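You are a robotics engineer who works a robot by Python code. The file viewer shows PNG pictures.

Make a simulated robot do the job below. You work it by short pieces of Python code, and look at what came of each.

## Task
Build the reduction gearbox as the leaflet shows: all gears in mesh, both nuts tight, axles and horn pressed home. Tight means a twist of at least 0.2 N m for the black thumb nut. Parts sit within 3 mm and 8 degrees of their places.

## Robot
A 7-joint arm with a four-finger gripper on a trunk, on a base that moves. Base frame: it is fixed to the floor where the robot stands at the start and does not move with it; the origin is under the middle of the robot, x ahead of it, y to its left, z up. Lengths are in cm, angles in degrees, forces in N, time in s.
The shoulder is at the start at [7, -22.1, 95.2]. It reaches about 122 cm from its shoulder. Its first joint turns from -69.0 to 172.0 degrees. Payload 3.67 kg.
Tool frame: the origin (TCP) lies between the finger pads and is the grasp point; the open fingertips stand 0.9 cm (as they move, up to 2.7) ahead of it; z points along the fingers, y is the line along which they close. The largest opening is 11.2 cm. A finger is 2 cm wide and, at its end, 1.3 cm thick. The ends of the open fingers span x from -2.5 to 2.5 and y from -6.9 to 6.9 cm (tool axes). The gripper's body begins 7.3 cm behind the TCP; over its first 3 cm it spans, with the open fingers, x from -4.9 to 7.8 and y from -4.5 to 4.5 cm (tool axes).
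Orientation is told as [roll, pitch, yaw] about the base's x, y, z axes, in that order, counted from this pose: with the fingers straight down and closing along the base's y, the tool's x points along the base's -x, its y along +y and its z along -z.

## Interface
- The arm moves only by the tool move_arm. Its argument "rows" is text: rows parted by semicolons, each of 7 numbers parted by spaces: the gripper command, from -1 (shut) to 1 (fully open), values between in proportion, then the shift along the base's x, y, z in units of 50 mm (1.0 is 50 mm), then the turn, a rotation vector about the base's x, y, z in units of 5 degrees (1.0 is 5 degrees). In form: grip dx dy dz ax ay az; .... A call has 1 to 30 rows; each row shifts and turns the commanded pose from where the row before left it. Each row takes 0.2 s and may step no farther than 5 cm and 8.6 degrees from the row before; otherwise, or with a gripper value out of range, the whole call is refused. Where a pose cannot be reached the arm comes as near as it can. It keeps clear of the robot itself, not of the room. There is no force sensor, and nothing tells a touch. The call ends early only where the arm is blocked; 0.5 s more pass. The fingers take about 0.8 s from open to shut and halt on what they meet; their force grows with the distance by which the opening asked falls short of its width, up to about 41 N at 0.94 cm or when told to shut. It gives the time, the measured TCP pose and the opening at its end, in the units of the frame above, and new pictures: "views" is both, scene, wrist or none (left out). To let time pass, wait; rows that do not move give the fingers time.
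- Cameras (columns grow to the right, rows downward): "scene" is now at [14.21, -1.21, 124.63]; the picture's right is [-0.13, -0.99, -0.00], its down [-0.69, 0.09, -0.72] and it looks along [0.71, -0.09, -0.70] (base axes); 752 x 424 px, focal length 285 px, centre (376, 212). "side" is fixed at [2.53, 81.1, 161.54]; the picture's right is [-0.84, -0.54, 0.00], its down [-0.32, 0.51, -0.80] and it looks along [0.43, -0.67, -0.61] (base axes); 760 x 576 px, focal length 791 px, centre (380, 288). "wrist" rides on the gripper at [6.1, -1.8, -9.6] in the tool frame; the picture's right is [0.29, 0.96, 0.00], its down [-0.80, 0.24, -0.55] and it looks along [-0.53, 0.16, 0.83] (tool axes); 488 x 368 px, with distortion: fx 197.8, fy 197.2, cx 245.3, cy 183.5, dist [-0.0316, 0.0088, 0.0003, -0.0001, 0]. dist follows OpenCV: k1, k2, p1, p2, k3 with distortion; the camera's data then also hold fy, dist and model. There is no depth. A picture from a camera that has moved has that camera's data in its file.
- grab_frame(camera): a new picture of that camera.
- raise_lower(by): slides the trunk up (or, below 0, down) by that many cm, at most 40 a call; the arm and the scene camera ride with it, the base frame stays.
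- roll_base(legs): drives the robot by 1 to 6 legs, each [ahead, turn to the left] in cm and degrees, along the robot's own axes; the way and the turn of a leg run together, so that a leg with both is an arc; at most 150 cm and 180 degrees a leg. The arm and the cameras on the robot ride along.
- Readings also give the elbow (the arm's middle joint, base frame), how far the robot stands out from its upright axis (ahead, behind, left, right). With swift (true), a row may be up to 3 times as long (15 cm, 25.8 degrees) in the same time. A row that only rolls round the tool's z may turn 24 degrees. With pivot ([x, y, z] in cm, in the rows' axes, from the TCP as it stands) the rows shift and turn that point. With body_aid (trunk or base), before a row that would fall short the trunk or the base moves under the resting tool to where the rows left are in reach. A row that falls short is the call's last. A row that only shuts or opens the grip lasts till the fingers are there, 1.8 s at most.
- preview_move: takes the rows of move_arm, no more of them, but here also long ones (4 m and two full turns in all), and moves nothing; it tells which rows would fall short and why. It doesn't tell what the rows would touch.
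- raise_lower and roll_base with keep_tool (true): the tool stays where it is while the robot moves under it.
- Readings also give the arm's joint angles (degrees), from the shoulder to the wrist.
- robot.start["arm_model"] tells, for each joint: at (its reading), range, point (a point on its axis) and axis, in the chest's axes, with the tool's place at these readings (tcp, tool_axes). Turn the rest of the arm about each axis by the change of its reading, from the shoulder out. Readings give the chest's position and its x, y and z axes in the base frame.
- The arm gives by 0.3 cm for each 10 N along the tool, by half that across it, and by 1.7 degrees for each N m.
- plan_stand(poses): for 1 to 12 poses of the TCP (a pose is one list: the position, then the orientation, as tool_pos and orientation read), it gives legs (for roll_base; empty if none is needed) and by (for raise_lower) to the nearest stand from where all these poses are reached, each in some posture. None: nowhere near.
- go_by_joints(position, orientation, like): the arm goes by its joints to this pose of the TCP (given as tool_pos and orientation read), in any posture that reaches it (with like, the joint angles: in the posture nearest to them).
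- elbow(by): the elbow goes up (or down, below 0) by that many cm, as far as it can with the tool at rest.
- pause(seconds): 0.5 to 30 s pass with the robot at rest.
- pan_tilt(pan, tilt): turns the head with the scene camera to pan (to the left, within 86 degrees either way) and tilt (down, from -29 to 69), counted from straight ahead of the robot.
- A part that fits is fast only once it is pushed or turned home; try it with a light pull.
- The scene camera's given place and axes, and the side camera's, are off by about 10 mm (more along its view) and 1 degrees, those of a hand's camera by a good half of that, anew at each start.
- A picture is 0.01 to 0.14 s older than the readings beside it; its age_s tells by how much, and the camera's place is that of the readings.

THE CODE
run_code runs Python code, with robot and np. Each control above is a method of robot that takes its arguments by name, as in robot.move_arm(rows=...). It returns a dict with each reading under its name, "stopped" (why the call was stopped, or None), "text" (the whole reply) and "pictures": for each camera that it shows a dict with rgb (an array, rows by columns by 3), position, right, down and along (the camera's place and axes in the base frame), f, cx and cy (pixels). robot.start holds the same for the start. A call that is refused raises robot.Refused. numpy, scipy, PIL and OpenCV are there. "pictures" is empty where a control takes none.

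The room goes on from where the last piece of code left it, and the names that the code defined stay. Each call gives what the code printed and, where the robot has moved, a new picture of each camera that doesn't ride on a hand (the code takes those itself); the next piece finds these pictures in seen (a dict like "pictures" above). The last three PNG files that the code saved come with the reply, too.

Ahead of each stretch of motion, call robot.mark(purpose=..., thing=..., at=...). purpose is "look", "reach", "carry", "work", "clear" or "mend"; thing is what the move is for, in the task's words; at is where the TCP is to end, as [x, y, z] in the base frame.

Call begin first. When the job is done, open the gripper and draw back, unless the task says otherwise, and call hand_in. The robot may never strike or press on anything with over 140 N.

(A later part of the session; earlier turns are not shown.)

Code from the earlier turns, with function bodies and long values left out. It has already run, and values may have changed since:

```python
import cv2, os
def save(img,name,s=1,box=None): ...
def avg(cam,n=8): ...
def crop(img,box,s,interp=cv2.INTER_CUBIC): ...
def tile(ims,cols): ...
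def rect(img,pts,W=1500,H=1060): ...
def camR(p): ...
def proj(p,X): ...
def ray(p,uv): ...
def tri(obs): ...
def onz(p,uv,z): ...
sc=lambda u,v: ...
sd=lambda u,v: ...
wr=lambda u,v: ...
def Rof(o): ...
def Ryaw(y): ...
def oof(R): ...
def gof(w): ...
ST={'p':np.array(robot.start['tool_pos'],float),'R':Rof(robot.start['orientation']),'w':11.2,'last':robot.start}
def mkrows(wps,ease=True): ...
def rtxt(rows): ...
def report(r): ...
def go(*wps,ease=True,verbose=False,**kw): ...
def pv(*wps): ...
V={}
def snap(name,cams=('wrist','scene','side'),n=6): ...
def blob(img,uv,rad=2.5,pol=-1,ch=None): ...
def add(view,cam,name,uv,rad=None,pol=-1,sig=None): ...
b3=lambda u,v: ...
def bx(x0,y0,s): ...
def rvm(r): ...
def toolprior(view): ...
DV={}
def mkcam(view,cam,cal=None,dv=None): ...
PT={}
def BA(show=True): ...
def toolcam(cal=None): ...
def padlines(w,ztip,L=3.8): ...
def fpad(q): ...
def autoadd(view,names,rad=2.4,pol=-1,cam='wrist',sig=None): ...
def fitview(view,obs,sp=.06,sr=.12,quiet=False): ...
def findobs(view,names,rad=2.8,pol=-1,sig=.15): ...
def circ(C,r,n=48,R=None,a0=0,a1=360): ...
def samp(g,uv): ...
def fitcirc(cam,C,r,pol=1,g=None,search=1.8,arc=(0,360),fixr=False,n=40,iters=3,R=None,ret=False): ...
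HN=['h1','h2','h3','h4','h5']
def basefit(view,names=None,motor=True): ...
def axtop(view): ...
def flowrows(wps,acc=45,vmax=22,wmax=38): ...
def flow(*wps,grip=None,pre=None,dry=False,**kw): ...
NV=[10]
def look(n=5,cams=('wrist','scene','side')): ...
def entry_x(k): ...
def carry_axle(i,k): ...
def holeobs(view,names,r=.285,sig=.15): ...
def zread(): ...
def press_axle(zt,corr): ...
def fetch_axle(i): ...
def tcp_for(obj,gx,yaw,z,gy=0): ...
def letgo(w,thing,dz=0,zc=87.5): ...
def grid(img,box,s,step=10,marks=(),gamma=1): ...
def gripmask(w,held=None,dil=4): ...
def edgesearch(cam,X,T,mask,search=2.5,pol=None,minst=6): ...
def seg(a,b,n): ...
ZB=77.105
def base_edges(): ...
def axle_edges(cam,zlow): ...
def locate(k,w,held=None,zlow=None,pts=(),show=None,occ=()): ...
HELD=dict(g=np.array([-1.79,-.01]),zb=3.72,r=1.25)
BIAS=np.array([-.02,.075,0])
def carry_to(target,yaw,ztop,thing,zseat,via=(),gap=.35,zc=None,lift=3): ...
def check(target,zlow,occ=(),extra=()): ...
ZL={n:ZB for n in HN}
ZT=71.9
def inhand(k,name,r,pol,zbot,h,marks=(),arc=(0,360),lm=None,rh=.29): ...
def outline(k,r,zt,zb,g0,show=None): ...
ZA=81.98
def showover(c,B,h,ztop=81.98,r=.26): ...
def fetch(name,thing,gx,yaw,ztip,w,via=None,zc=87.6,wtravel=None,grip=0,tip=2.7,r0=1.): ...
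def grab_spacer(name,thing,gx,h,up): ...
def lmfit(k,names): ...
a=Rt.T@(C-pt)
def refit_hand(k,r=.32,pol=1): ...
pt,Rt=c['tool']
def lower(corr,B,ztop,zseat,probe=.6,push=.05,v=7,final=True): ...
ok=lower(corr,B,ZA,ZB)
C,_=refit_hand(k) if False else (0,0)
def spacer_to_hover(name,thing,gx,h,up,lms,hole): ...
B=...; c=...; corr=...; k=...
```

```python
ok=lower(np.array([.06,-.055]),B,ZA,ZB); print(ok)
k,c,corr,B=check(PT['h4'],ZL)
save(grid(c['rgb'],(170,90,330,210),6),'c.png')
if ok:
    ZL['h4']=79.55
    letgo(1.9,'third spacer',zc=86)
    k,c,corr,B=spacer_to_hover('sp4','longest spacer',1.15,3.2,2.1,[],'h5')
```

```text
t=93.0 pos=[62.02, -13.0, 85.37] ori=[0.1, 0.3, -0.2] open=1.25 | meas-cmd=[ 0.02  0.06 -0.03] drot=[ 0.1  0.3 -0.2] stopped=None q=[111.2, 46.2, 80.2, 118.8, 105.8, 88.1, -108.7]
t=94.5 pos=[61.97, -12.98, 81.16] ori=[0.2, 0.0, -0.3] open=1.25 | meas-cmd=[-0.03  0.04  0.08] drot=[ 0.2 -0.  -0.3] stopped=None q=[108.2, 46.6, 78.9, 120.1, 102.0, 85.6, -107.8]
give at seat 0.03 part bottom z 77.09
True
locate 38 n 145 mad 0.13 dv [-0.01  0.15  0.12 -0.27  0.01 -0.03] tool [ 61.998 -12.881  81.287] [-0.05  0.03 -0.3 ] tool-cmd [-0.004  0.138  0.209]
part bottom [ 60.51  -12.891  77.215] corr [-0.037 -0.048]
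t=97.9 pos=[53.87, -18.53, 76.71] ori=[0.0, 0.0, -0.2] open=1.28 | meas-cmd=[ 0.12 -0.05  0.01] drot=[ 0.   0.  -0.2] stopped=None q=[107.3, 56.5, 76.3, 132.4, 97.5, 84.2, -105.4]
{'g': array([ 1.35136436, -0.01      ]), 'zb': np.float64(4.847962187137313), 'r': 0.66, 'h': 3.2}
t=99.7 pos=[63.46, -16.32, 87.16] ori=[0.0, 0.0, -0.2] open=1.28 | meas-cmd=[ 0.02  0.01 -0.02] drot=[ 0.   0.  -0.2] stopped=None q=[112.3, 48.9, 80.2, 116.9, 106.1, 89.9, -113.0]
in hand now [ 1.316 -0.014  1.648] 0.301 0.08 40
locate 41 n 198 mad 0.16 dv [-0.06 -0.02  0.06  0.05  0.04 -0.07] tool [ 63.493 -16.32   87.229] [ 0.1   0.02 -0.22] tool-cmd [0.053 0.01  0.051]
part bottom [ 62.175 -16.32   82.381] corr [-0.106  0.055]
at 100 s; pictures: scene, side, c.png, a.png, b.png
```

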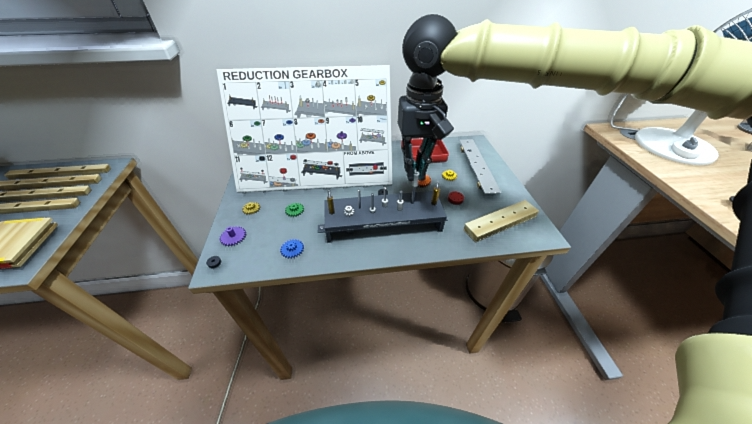

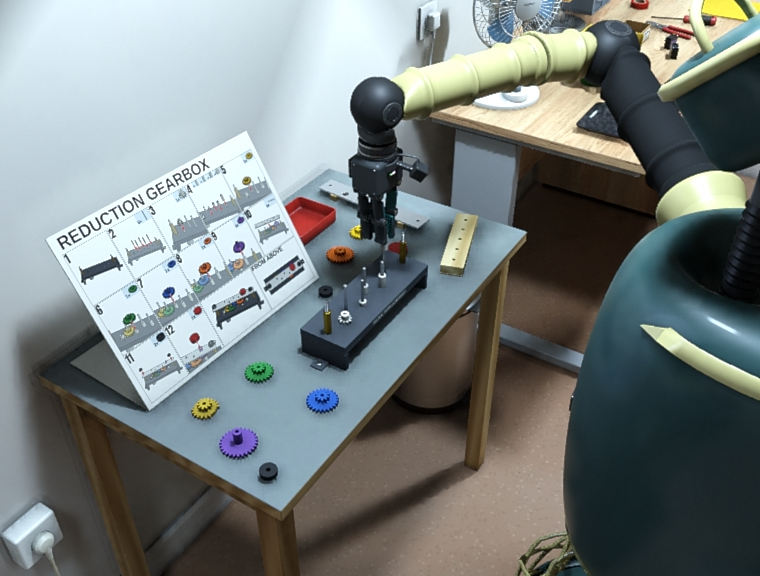

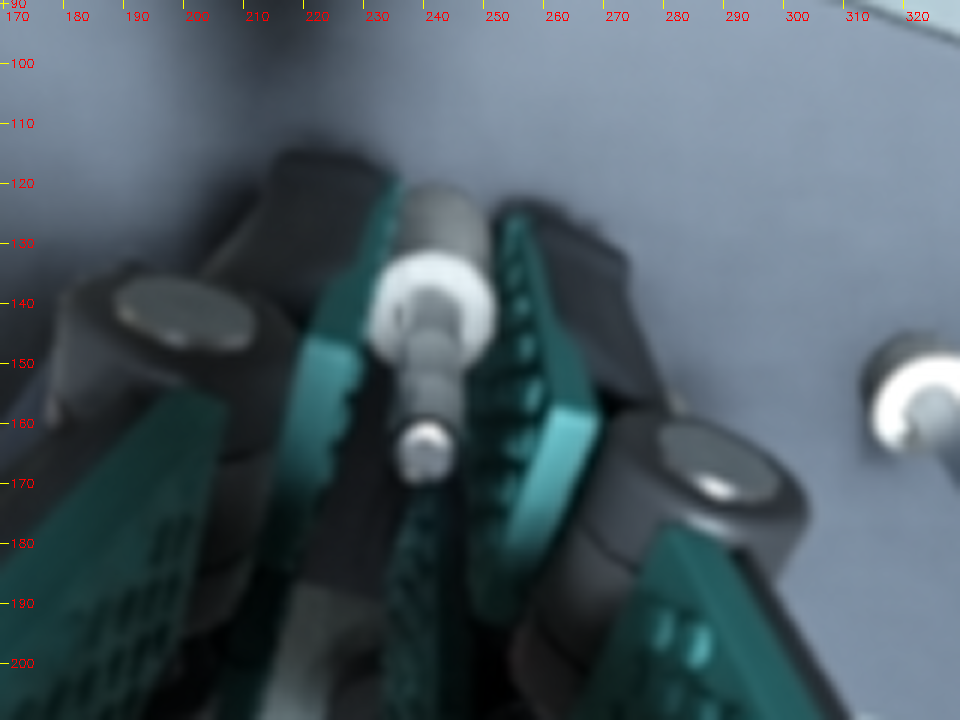

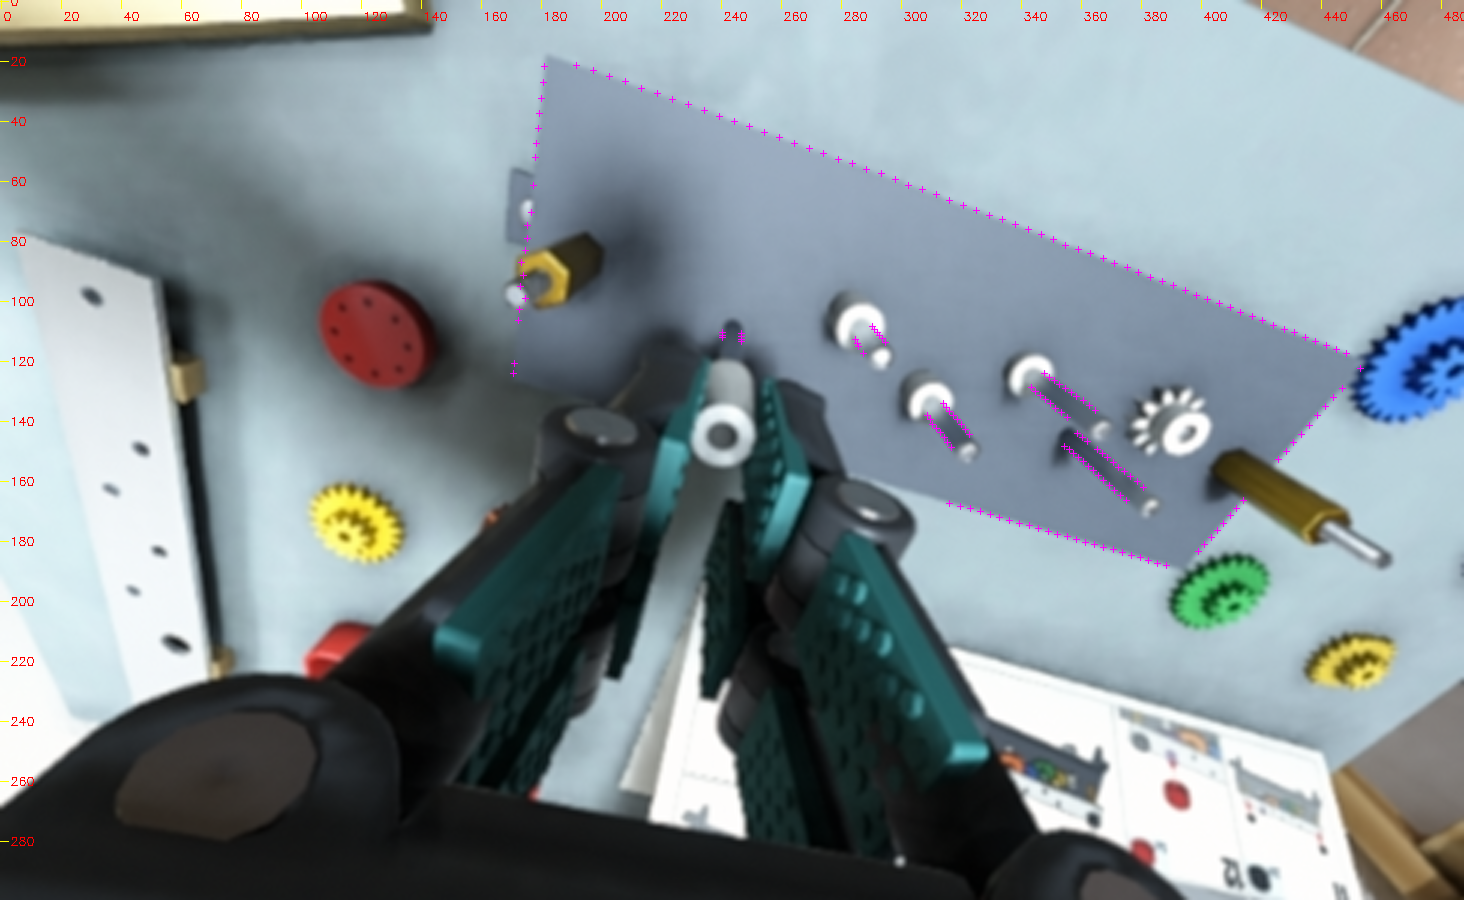

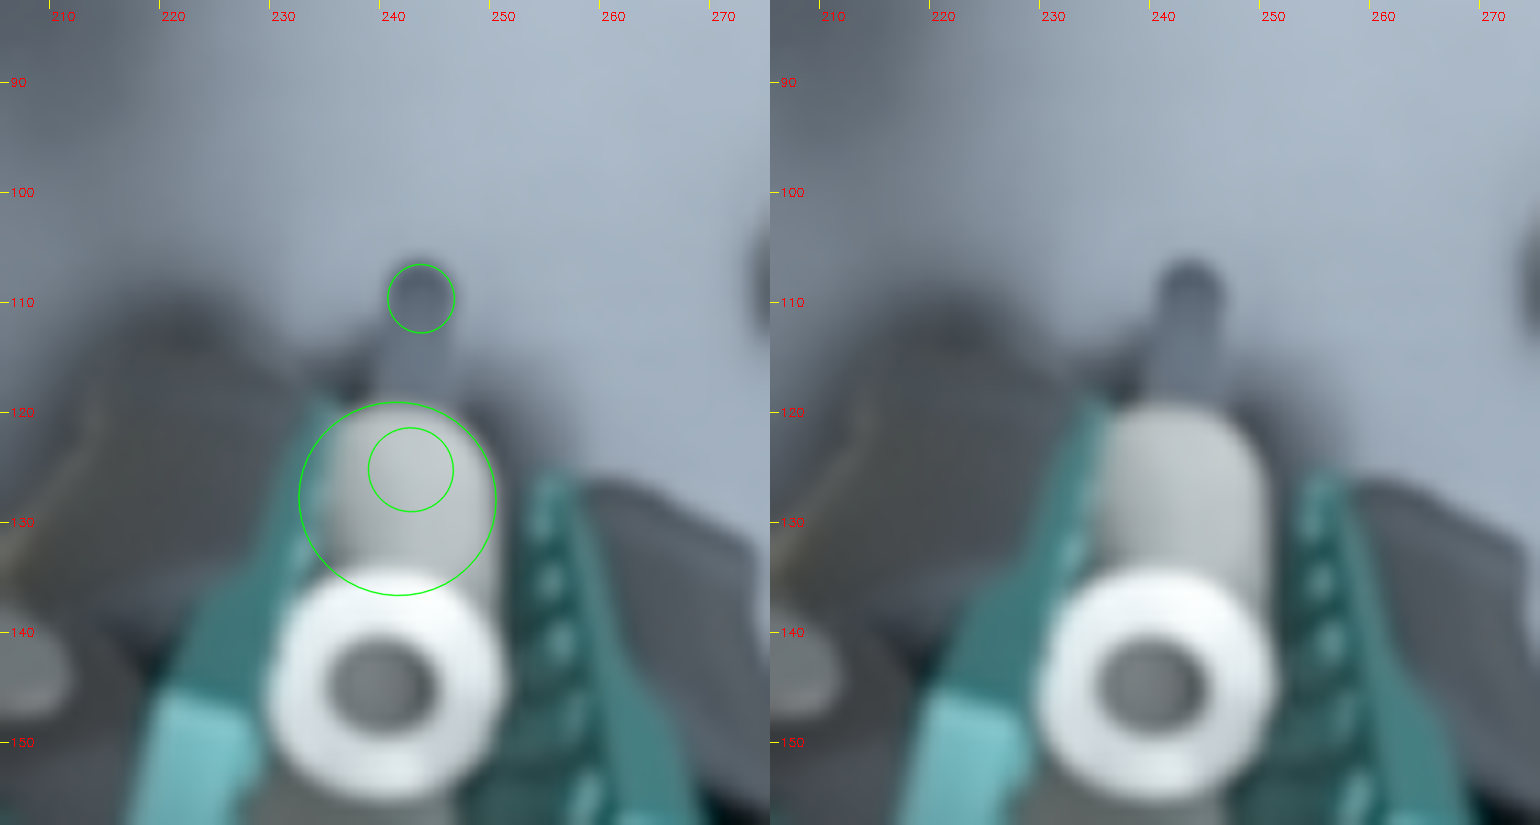

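```python
KS=k
ok=lower(np.array([-.09,.045]),B,ZA,ZB); print(ok)
k,c,corr,B=check(PT['h5'],ZL); KS2=k
ZL['h5']=80.35
def topview(cam,C,R,s=90,gamma=1):
    n=int(2*R*s); xs=(np.arange(n)-n/2+.5)/s
    X=np.stack([C[0]-xs[:,None]+0*xs[None,:],C[1]-xs[None,:]+0*xs[:,None],np.full((n,n),C[2])],-1)  # up=+x, right=-y
    uv=proj(cam,X.reshape(-1,3)).reshape(n,n,2).astype(np.float32)
    im=cv2.remap(cam['rgb'].astype(np.float32),uv[...,0],uv[...,1],cv2.INTER_CUBIC)
    return (255*(np.clip(im,0,255)/255)**gamma).astype(np.uint8)
def feat(rgb,col):
    r,g,b=rgb[...,0],rgb[...,1],rgb[...,2]
    return {'yellow':(r+g)/2-b,'green':g-(r+b)/2,'blue':b-r,'orange':r-b,'purple':(r+b)/2-g,'pinion':(r+g+b)/3,'lum':(r+g+b)/3}[col]
def spectrum(cam,C,r,col,Ns,arc=(0,360),mask=None):
    t=np.radians(np.linspace(arc[0],arc[1],720,endpoint=False))
    uv=proj(cam,np.asarray(C)+r*np.stack([np.cos(t),np.sin(t),0*t],1)); y=feat(samp(cam['rgb'],uv),col)
    w=np.ones(len(t)) if mask is None else (mask[np.clip(np.round(uv[:,1]).astype(int),0,367),np.clip(np.round(uv[:,0]).astype(int),0,487)]==0)*1.
    w*=(uv[:,0]>1)&(uv[:,0]<486)&(uv[:,1]>1)
    out={}
    for N in Ns:
        A=np.stack([np.cos(N*t),np.sin(N*t),1+0*t,np.cos(t),np.sin(t),np.cos(2*t),np.sin(2*t)],1)
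        q=np.linalg.lstsq(A*w[:,None],y*w,rcond=None)[0]
        out[N]=(round(np.hypot(q[0],q[1]),1),round(np.degrees(np.arctan2(q[1],q[0]))/N%(360/N),1))
    return out
ims=[]
for kk,n,r in [(KS,'yellow',2.0),('28','green',2.2),('23','blue',2.4),('32','orange',2.6),('26','purple',2.7)]:
    cc=mkcam(kk,'wrist'); C=PT[n].copy(); C[2]=ZT+.76
    print(n,spectrum(cc,C,r,n,range(18,30)))
    ims.append(topview(cc,C,3.2,70))
for kk in ('32','33','37',KS):
    cc=mkcam(kk,'wrist'); C=np.array([60.47,-1.43,ZB+.72]); print('pinion',spectrum(cc,C,1.0,'pinion',[9,10,11],arc=(100,290)))
ims.append(topview(mkcam('33','wrist'),C,1.6,140))
save(tile(ims,3),'b.png')
```

```text
t=100.5 pos=[63.41, -16.3, 87.15] ori=[0.1, -0.3, -0.2] open=1.28 | meas-cmd=[ 0.06 -0.01  0.97] drot=[ 0.1 -0.3 -0.2] stopped=None q=[112.3, 49.0, 80.1, 117.1, 105.9, 89.6, -113.0]
BLOCKED give 0.9224780469865124
False
locate 42 n 200 mad 0.13 dv [-0.03 -0.    0.03  0.04  0.02 -0.03] tool [ 63.464 -16.265  87.232] [ 0.09 -0.26 -0.19] tool-cmd [0.113 0.021 1.056]
part bottom [ 62.169 -16.266  82.378] corr [-0.1    0.001]
yellow {18: (np.float64(2.5), np.float64(14.5)), 19: (np.float64(1.0), np.float64(12.1)), 20: (np.float64(3.4), np.float64(10.5)), 21: (np.float64(0.7), np.float64(1.2)), 22: (np.float64(1.4), np.float64(7.7)), 23: (np.float64(0.5), np.float64(13.8)), 24: (np.float64(0.4), np.float64(5.3)), 25: (np.float64(0.2), np.float64(9.8)), 26: (np.float64(0.1), np.float64(3.2)), 27: (np.float64(0.1), np.float64(5.9)), 28: (np.float64(0.0), np.float64(4.1)), 29: (np.float64(0.1), np.float64(1.2))}
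green {18: (np.float64(0.8), np.float64(7.6)), 19: (np.float64(0.5), np.float64(7.5)), 20: (np.float64(3.1), np.float64(4.3)), 21: (np.float64(8.7), np.float64(6.9)), 22: (np.float64(10.7), np.float64(11.3)), 23: (np.float64(11.0), np.float64(6.8)), 24: (np.float64(7.5), np.float64(1.3)), 25: (np.float64(2.4), np.float64(10.7)), 26: (np.float64(1.0), np.float64(6.1)), 27: (np.float64(0.3), np.float64(0.1)), 28: (np.float64(0.0), np.float64(5.8)), 29: (np.float64(0.4), np.float64(1.5))}
blue {18: (np.float64(0.5), np.float64(14.5)), 19: (np.float64(0.6), np.float64(17.0)), 20: (np.float64(1.5), np.float64(1.2)), 21: (np.float64(2.3), np.float64(14.7)), 22: (np.float64(1.8), np.float64(11.5)), 23: (np.float64(15.9), np.float64(3.6)), 24: (np.float64(27.6), np.float64(12.7)), 25: (np.float64(10.8), np.float64(3.2)), 26: (np.float64(5.9), np.float64(9.5)), 27: (np.float64(2.3), np.float64(0.5)), 28: (np.float64(1.4), np.float64(6.4)), 29: (np.float64(0.9), np.float64(10.1))}
orange {18: (np.float64(0.9), np.float64(17.5)), 19: (np.float64(0.8), np.float64(9.5)), 20: (np.float64(0.7), np.float64(13.2)), 21: (np.float64(0.8), np.float64(10.6)), 22: (np.float64(0.7), np.float64(11.4)), 23: (np.float64(0.3), np.float64(11.0)), 24: (np.float64(2.8), np.float64(0.1)), 25: (np.float64(1.5), np.float64(11.9)), 26: (np.float64(5.9), np.float64(11.9)), 27: (np.float64(1.7), np.float64(6.5)), 28: (np.float64(2.2), np.float64(9.6)), 29: (np.float64(0.8), np.float64(3.4))}
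purple {18: (np.float64(1.0), np.float64(5.5)), 19: (np.float64(0.8), np.float64(9.3)), 20: (np.float64(1.0), np.float64(12.5)), 21: (np.float64(1.0), np.float64(15.3)), 22: (np.float64(1.2), np.float64(2.5)), 23: (np.float64(0.9), np.float64(5.3)), 24: (np.float64(0.6), np.float64(8.7)), 25: (np.float64(0.7), np.float64(5.2)), 26: (np.float64(0.3), np.float64(4.3)), 27: (np.float64(1.8), np.float64(9.4)), 28: (np.float64(0.3), np.float64(5.9)), 29: (np.float64(1.1), np.float64(0.5))}
pinion {9: (np.float64(42.7), np.float64(19.2)), 10: (np.float64(75.1), np.float64(2.6)), 11: (np.float64(59.6), np.float64(21.2))}
pinion {9: (np.float64(46.1), np.float64(19.7)), 10: (np.float64(77.8), np.float64(2.8)), 11: (np.float64(60.3), np.float64(21.2))}
pinion {9: (np.float64(56.6), np.float64(20.5)), 10: (np.float64(70.9), np.float64(3.0)), 11: (np.float64(37.8), np.float64(22.0))}
pinion {9: (np.float64(35.8), np.float64(18.5)), 10: (np.float64(67.1), np.float64(3.1)), 11: (np.float64(59.1), np.float64(22.1))}
at 101 s; pictures: scene, side, a.png, b.png
```

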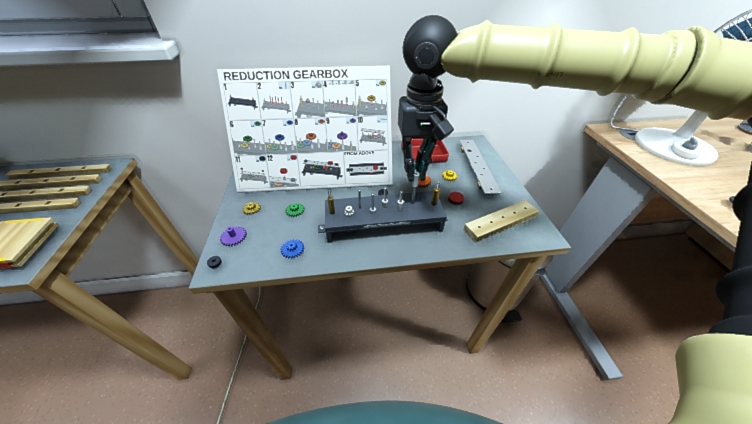

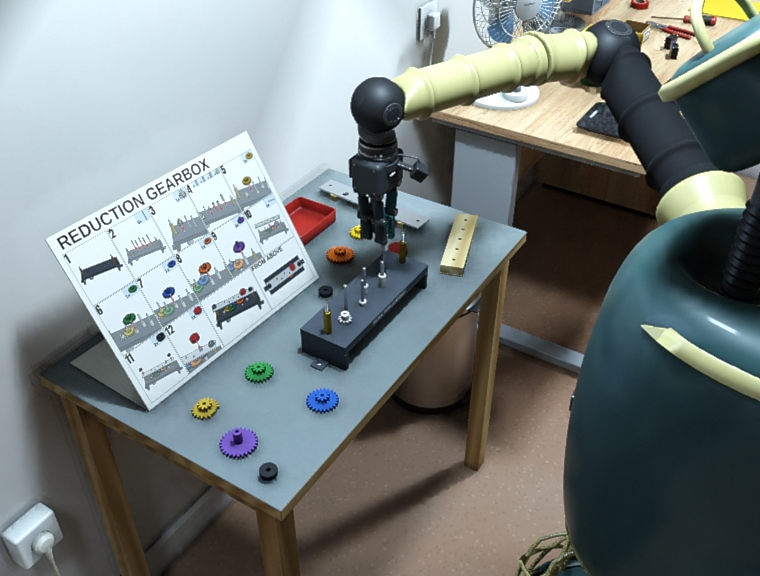

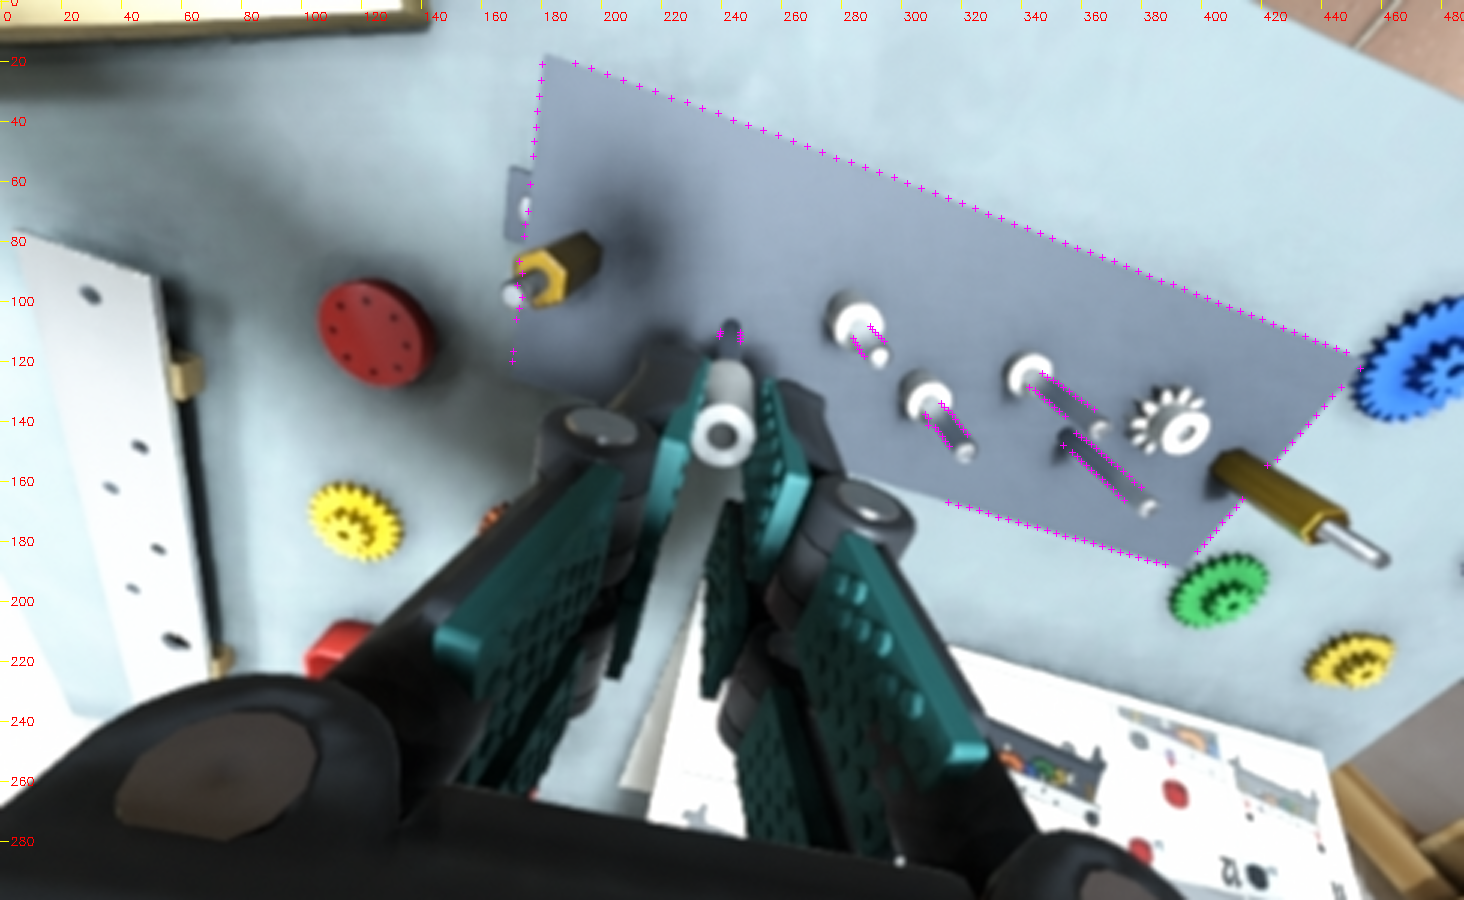

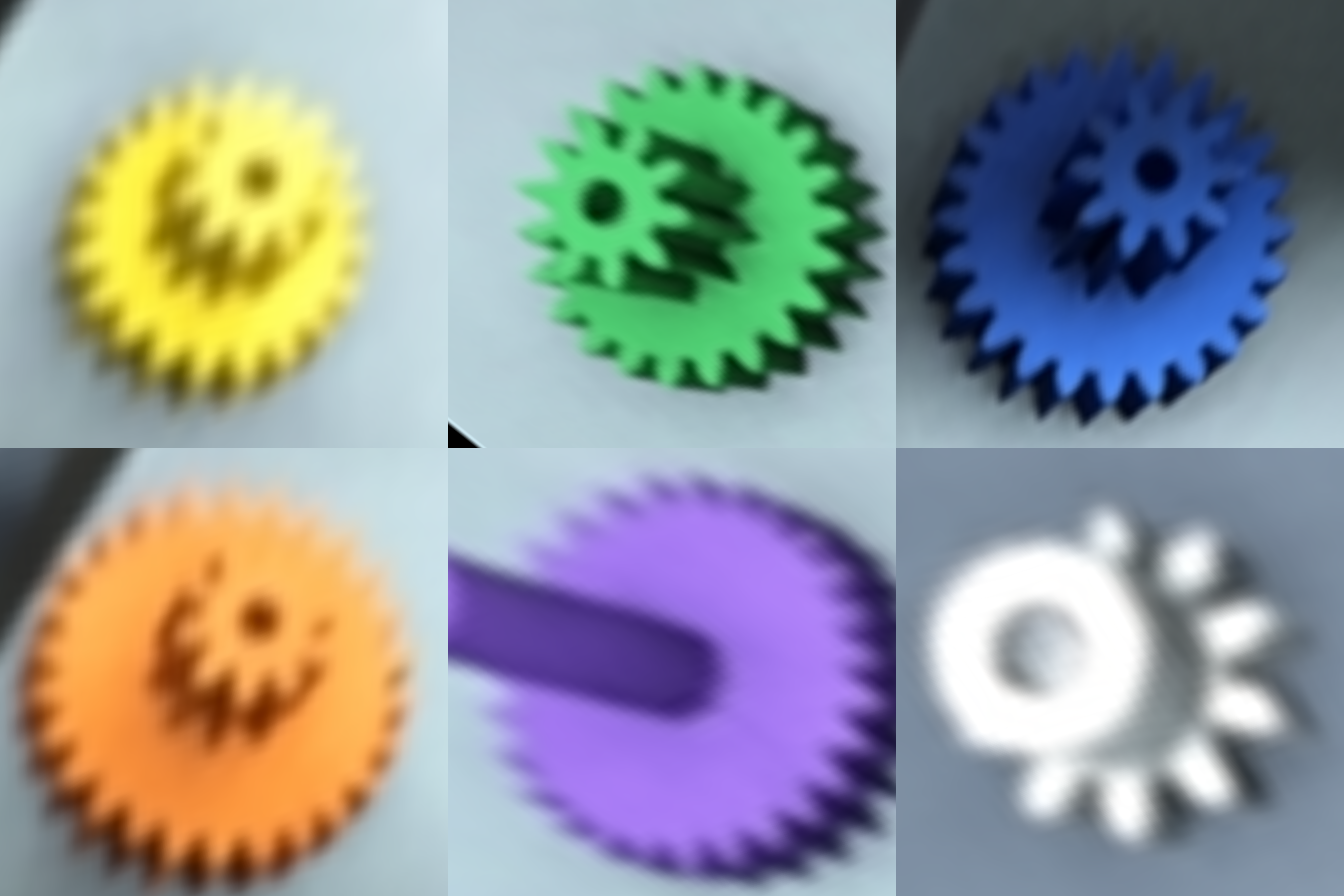

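```python
print(ST['last']['text'])
ims=[]
for kk in ('32','33','37','29'):
    cc=mkcam(kk,'wrist')
    for n in ('h5','h4'):
        X=PT[n].copy(); X[2]=81.98; u=proj(cc,X)[0].astype(int)
        ims.append(grid(cc['rgb'],(u[0]-15,u[1]-15,u[0]+15,u[1]+15),12,marks=[proj(cc,circ(X,.22)),proj(cc,X+[0,0,.4])[0]]))
save(tile(ims,4),'a.png')
cd=mkcam('5','side'); cs=mkcam('5','scene')
mk=lambda c_:[proj(c_,[*PT[n][:2],81.98])[0] for n in HN]
save(tile([grid(V['35']['side']['rgb'],(335,230,410,320),9,marks=mk(cd),gamma=.7),grid(V[KS2]['side']['rgb'],(335,210,410,300),9,marks=mk(cd),gamma=.7)],2),'b.png')
save(tile([grid(V['28']['scene']['rgb'],(350,170,440,220),14,marks=mk(cs),gamma=.7),grid(V[KS2]['scene']['rgb'],(350,160,440,215),14,marks=mk(cs),gamma=.7)],1),'c.png')
```

```text
time: 100.5
tool_pos: [63.41, -16.3, 87.15]
orientation: [0.1, -0.3, -0.2]
opening: 1.28
joint angles: [112.3, 49.0, 80.1, 117.1, 105.9, 89.6, -113.0]
elbow: [41.33, -59.29, 108.35]
joints allow a turn about the tool's z of: [330.0, -60.0]
trunk travel left (down, up): [-40.0, 44.0]
robot x, y, heading: [0.17, 0.1, 0.2]
stands out: [68.8, 28.0, 30.0, 67.4]
chest position: [-0.12, 0.04, 95.01]
chest axes: [[1.0, 0.0001, 0.0007], [-0.0001, 1.0, 0.0003], [-0.0007, -0.0003, 1.0]]
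head pan, tilt: [-7.4, 44.3]
at 101 s; pictures: a.png, b.png, c.png
```

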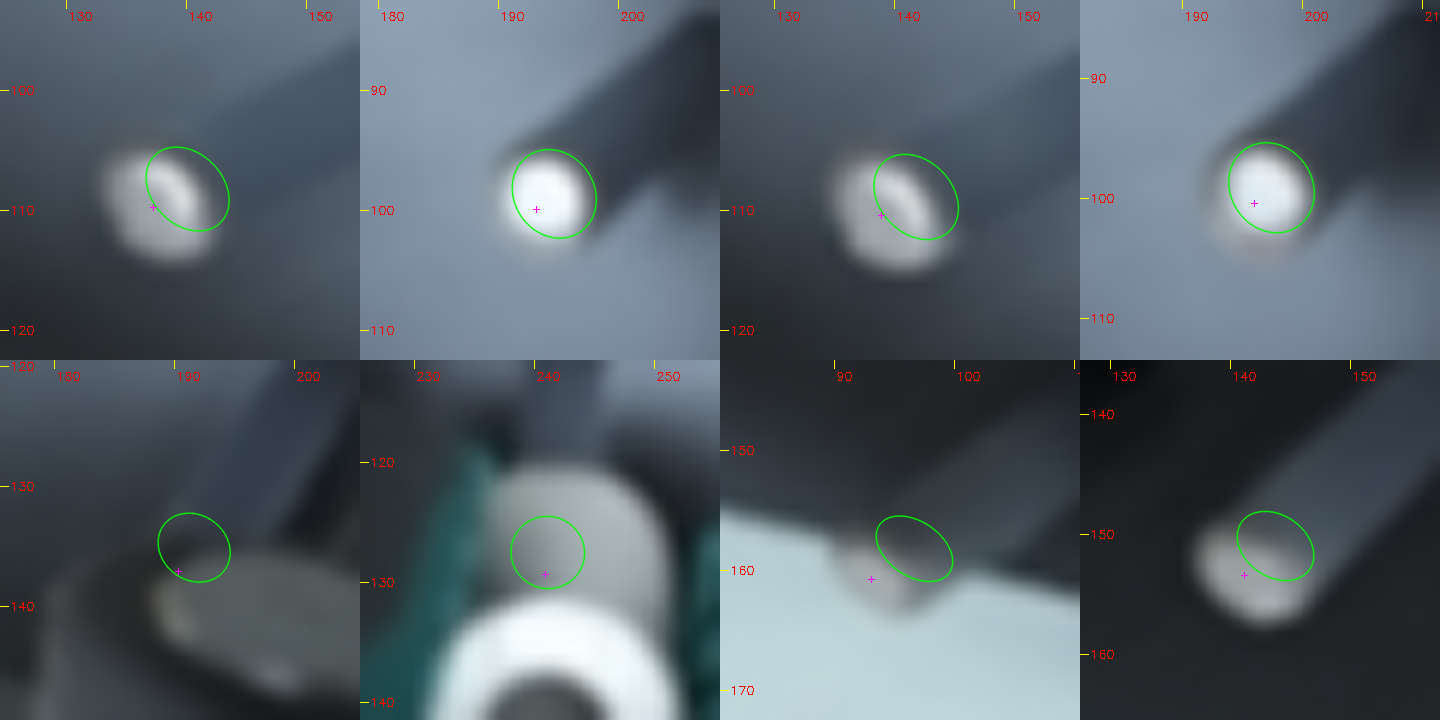

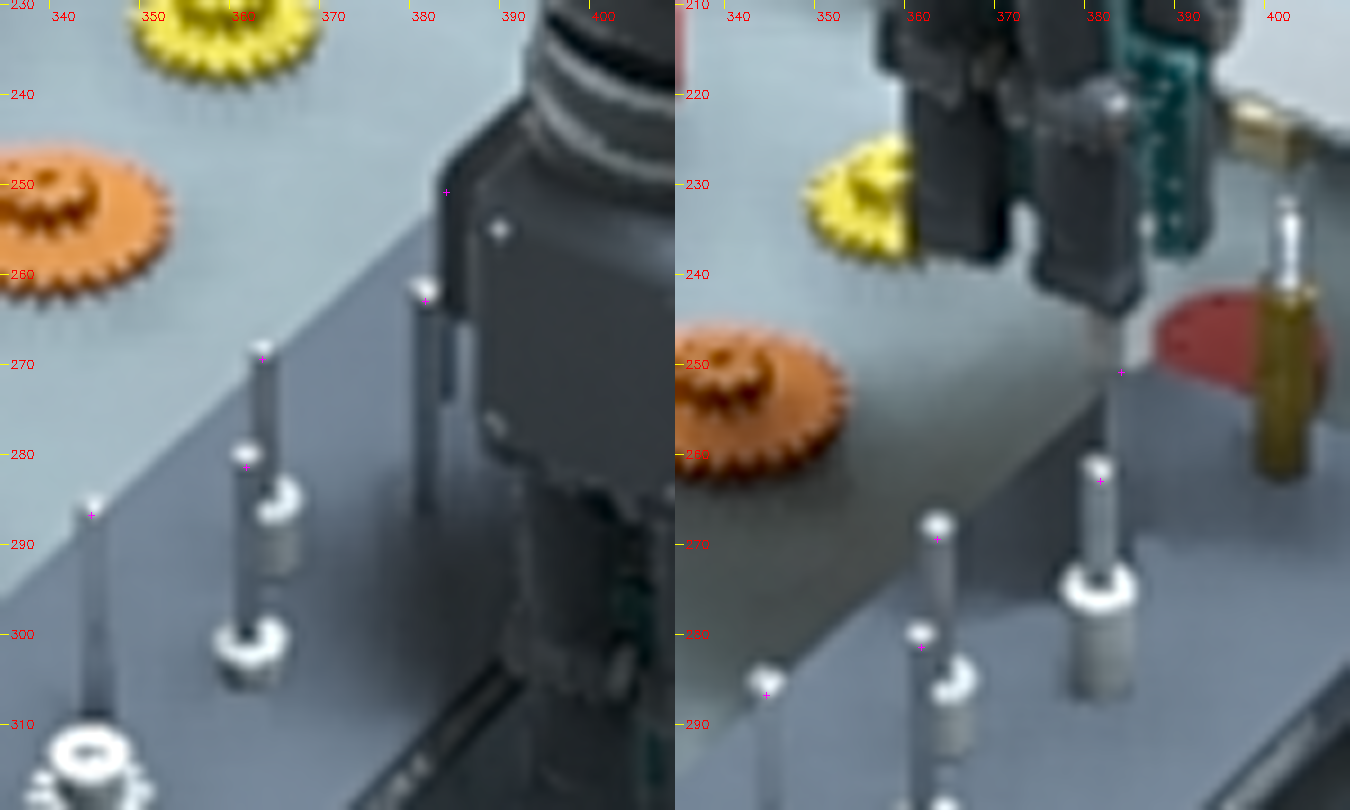

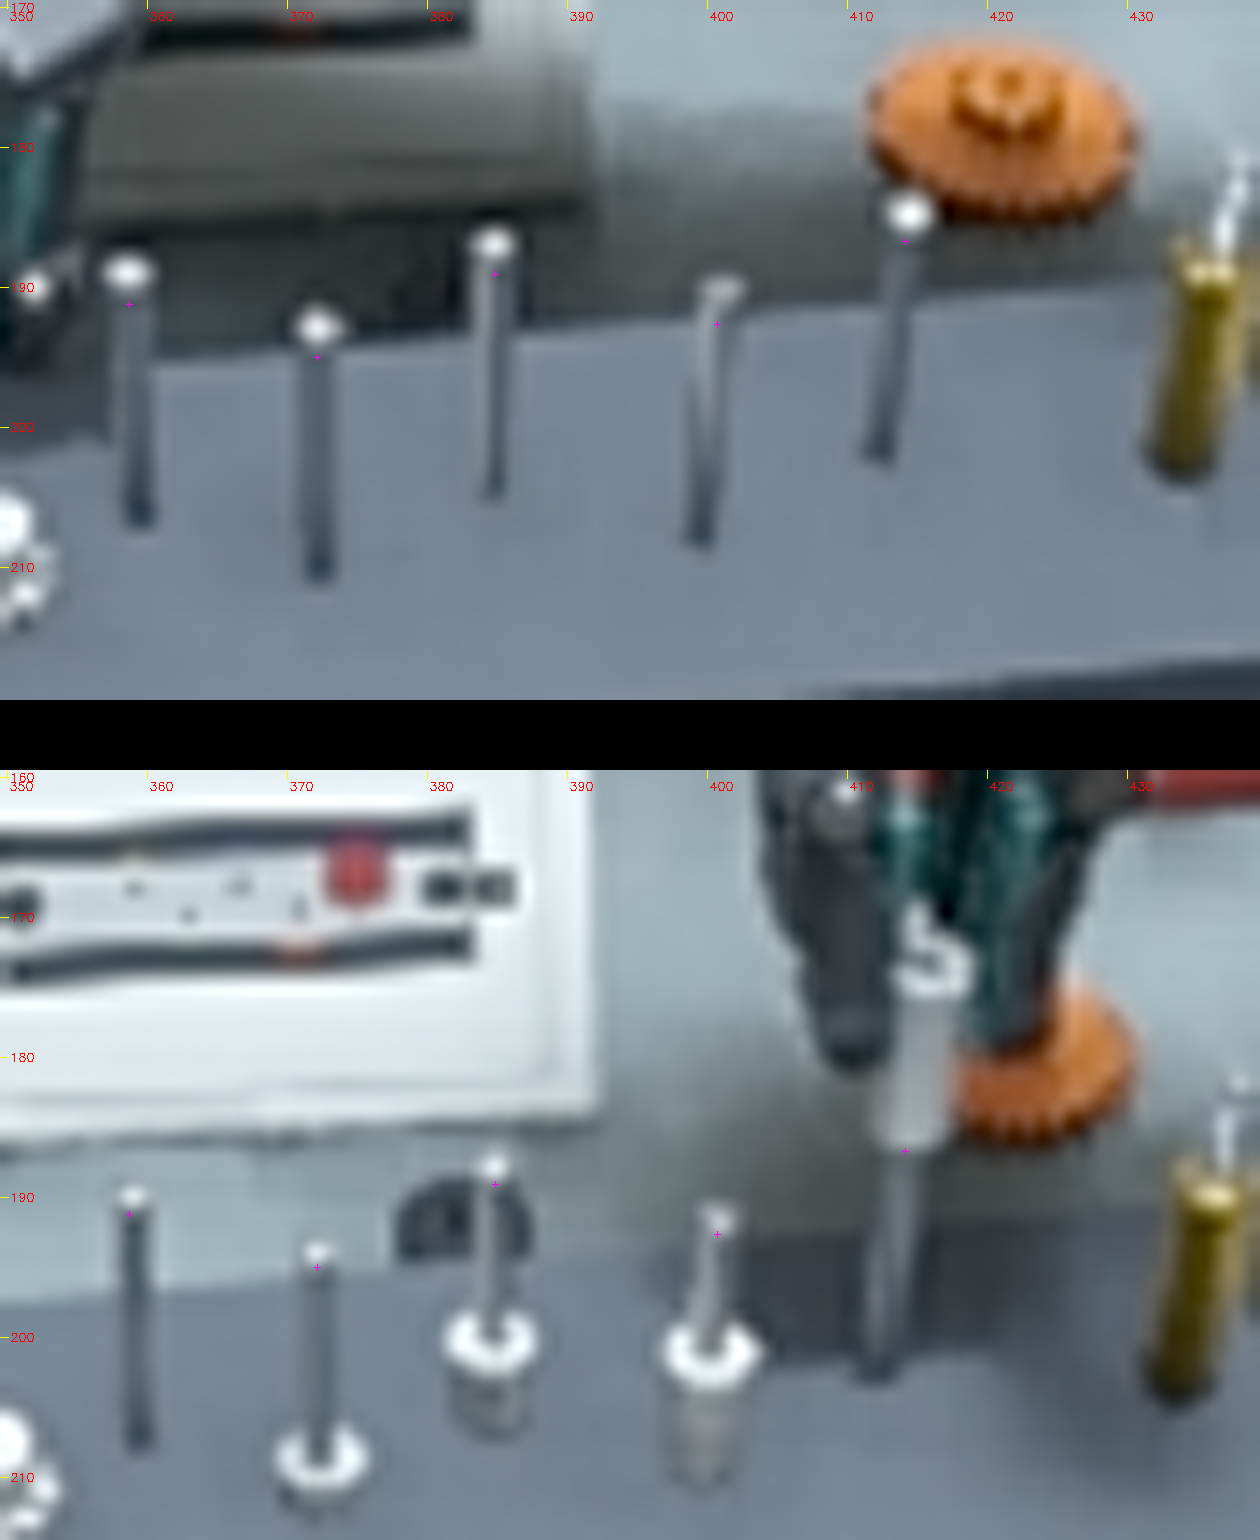

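```python
ZA=82.36
for kk,n in (('10','h1'),('13','h2'),('16','h3'),('19','h4'),('22','h5')):
    cc=mkcam(kk,'wrist'); C,rr=fitcirc(cc,[*PT[n][:2],82.3],.27,pol=-1); 
    d=(C-cc['position']); d/=d[2]; t=np.dot(PT[n][:2]-C[:2],d[:2])/np.dot(d[:2],d[:2]); print(n,'top z while pressed home',round(82.3+t,2),round(rr,2))
robot.mark(purpose='mend',thing='longest spacer',at=[63.39,-16.27,87.4])
p=ST['p'].copy(); go(dict(p=[p[0]-.01,p[1],87.38],v=4),ease=False)
k,c,corr,B=check(PT['h5'],ZL); showover(c,B,PT['h5'],ztop=ZA,r=.29); refit_hand(k)
```

```text
h1 top z while pressed home 82.32 0.22
h2 top z while pressed home 82.27 0.22
h3 top z while pressed home 82.33 0.21
h4 top z while pressed home 82.23 0.21
h5 top z while pressed home 82.24 0.22
t=101.5 pos=[63.19, -16.26, 87.35] ori=[0.0, 0.0, -0.2] open=1.28 | meas-cmd=[-0.15  0.03 -0.03] drot=[ 0.   0.  -0.2] stopped=None q=[112.6, 49.0, 80.1, 117.3, 106.3, 89.8, -112.8]
locate 43 n 192 mad 0.1 dv [-0.01  0.04 -0.02  0.01 -0.06 -0.04] tool [ 63.246 -16.244  87.367] [ 0.05 -0.01 -0.19] tool-cmd [-0.095  0.041 -0.013]
part bottom [ 61.93  -16.249  82.519] corr [ 0.139 -0.017]
in hand now [ 1.32  -0.011  1.648] 0.301 0.07 40
at 102 s; pictures: scene, side, a.png, b.png
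```

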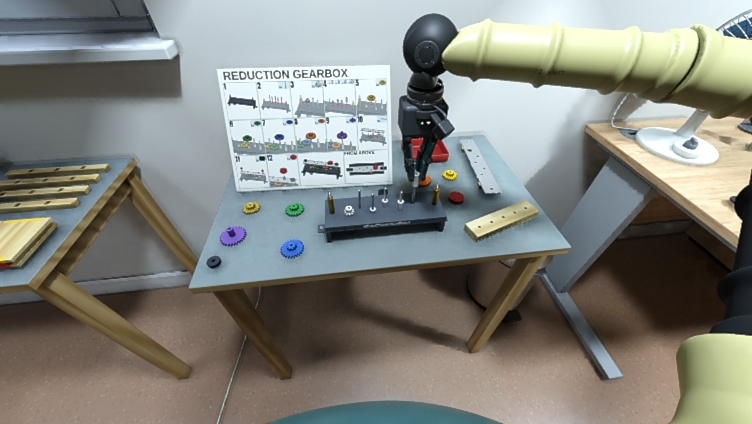

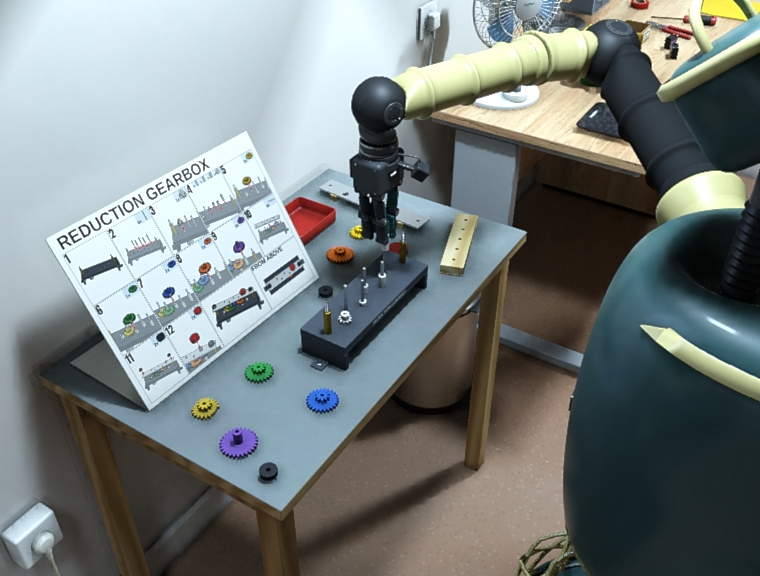

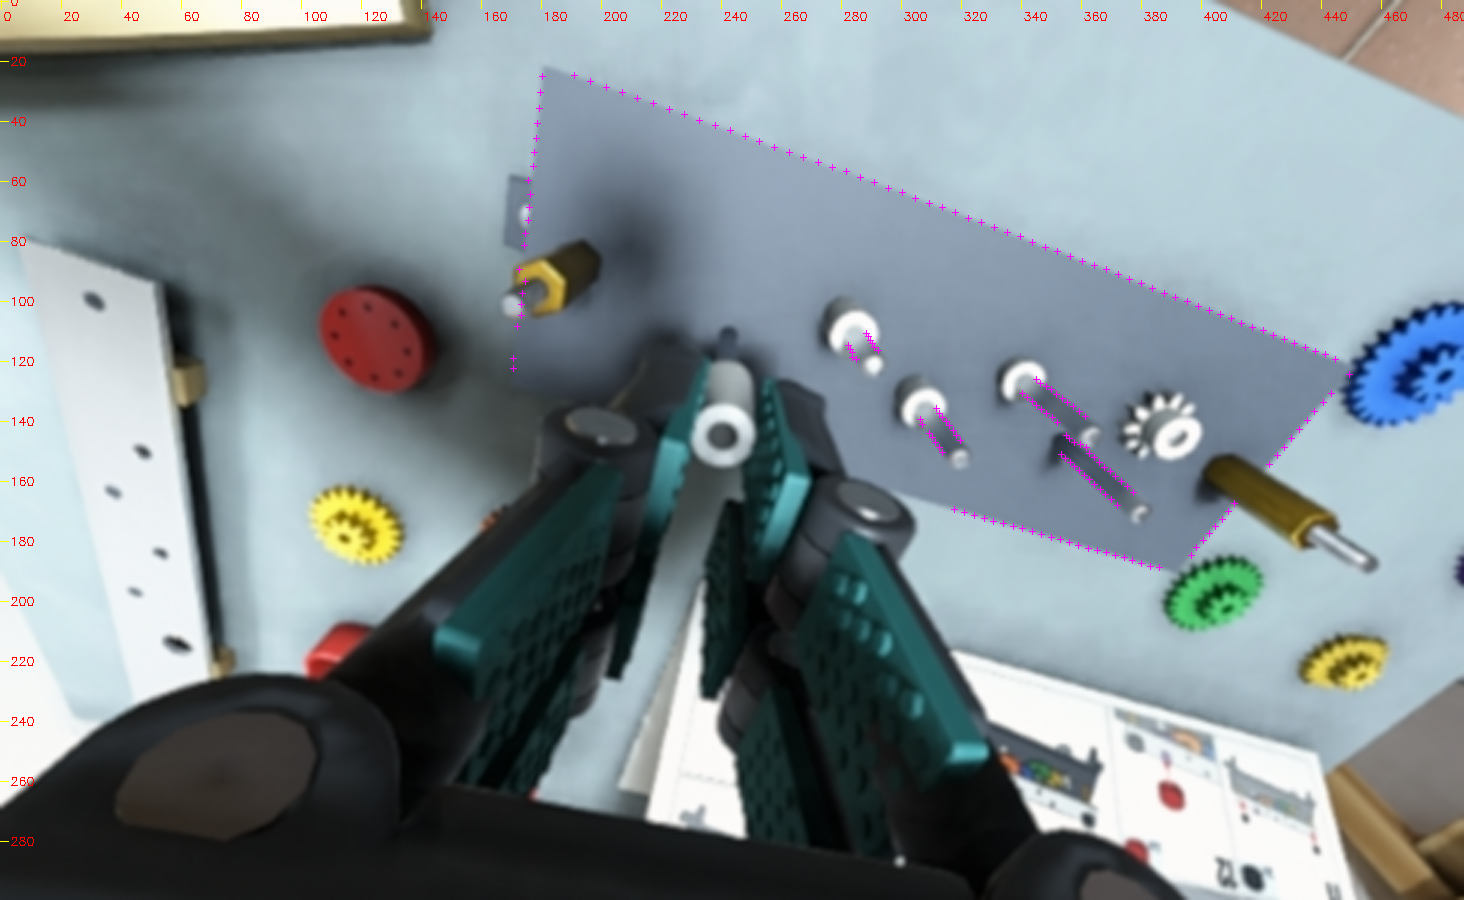

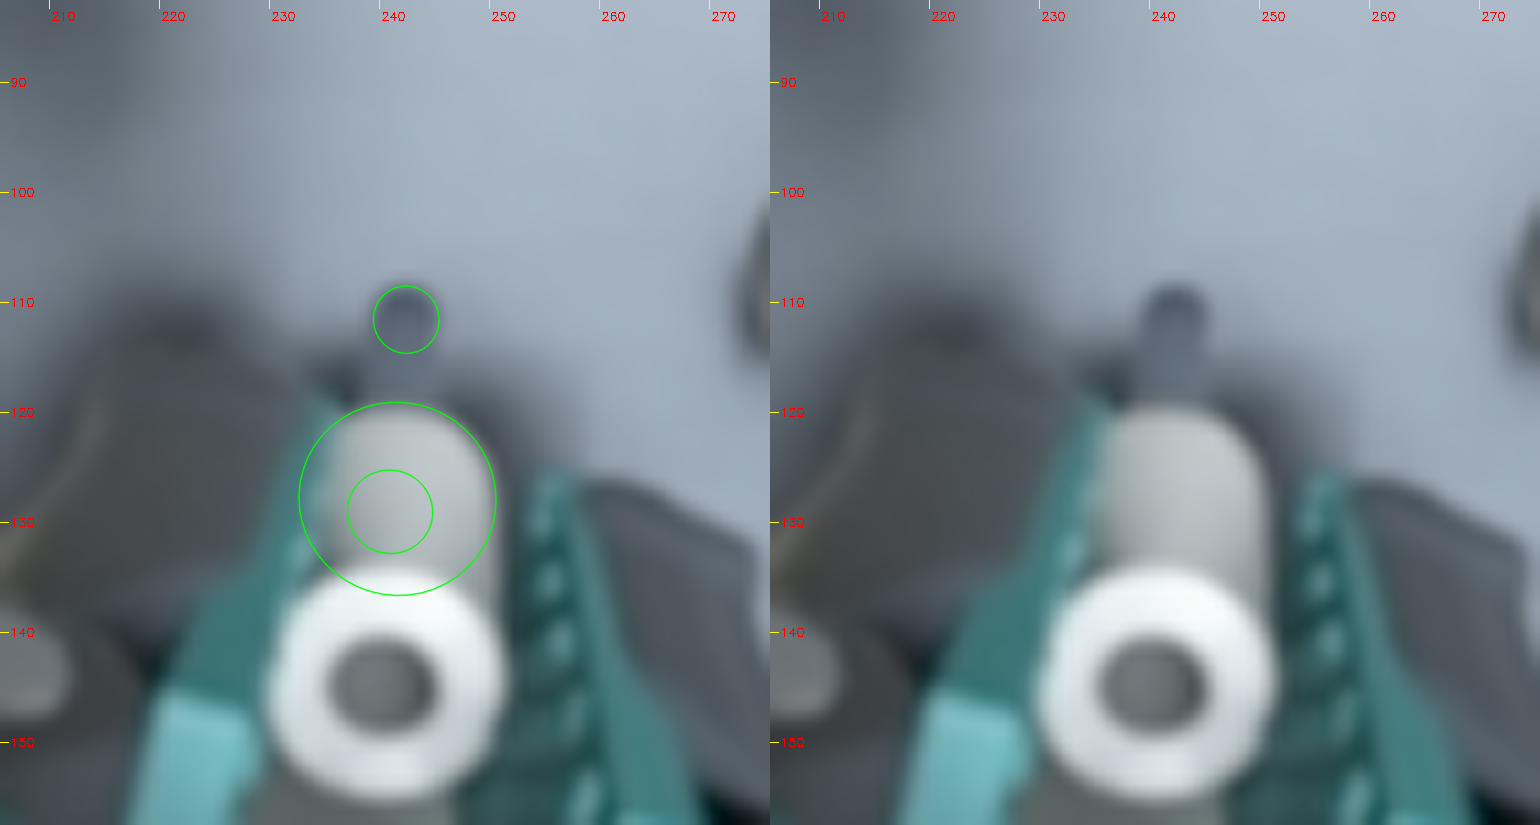

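```python
go(dict(p=ST['p']+[.09,-.01,-.06],v=2),ease=False)
k,c,corr,B=check(PT['h5'],ZL); showover(c,B,PT['h5'],ztop=ZA,r=.29)
if np.linalg.norm(corr)<.06:
    robot.mark(purpose='carry',thing='longest spacer',at=[63.39,-16.27,81.95])
    ok=lower(corr*.5,B,ZA,ZB,probe=.45); print(ok)
    k,c,corr,B=check(PT['h5'],ZL); showover(c,B,PT['h5'],ztop=ZA,r=.29)
```

```text
t=102.1 pos=[63.51, -16.3, 87.19] ori=[-0.1, 0.0, -0.2] open=1.28 | meas-cmd=[ 0.08 -0.   -0.13] drot=[-0.1  0.  -0.2] stopped=None q=[112.5, 49.0, 80.0, 117.2, 106.2, 89.8, -113.0]
locate 44 n 192 mad 0.14 dv [-0.1   0.    0.08  0.04 -0.02 -0.05] tool [ 63.354 -16.326  87.304] [ 0.06 -0.02 -0.2 ] tool-cmd [-0.076 -0.03  -0.016]
part bottom [ 62.04  -16.33   82.455] corr [0.029 0.064]
at 102 s; pictures: scene, side, a.png, b.png
```

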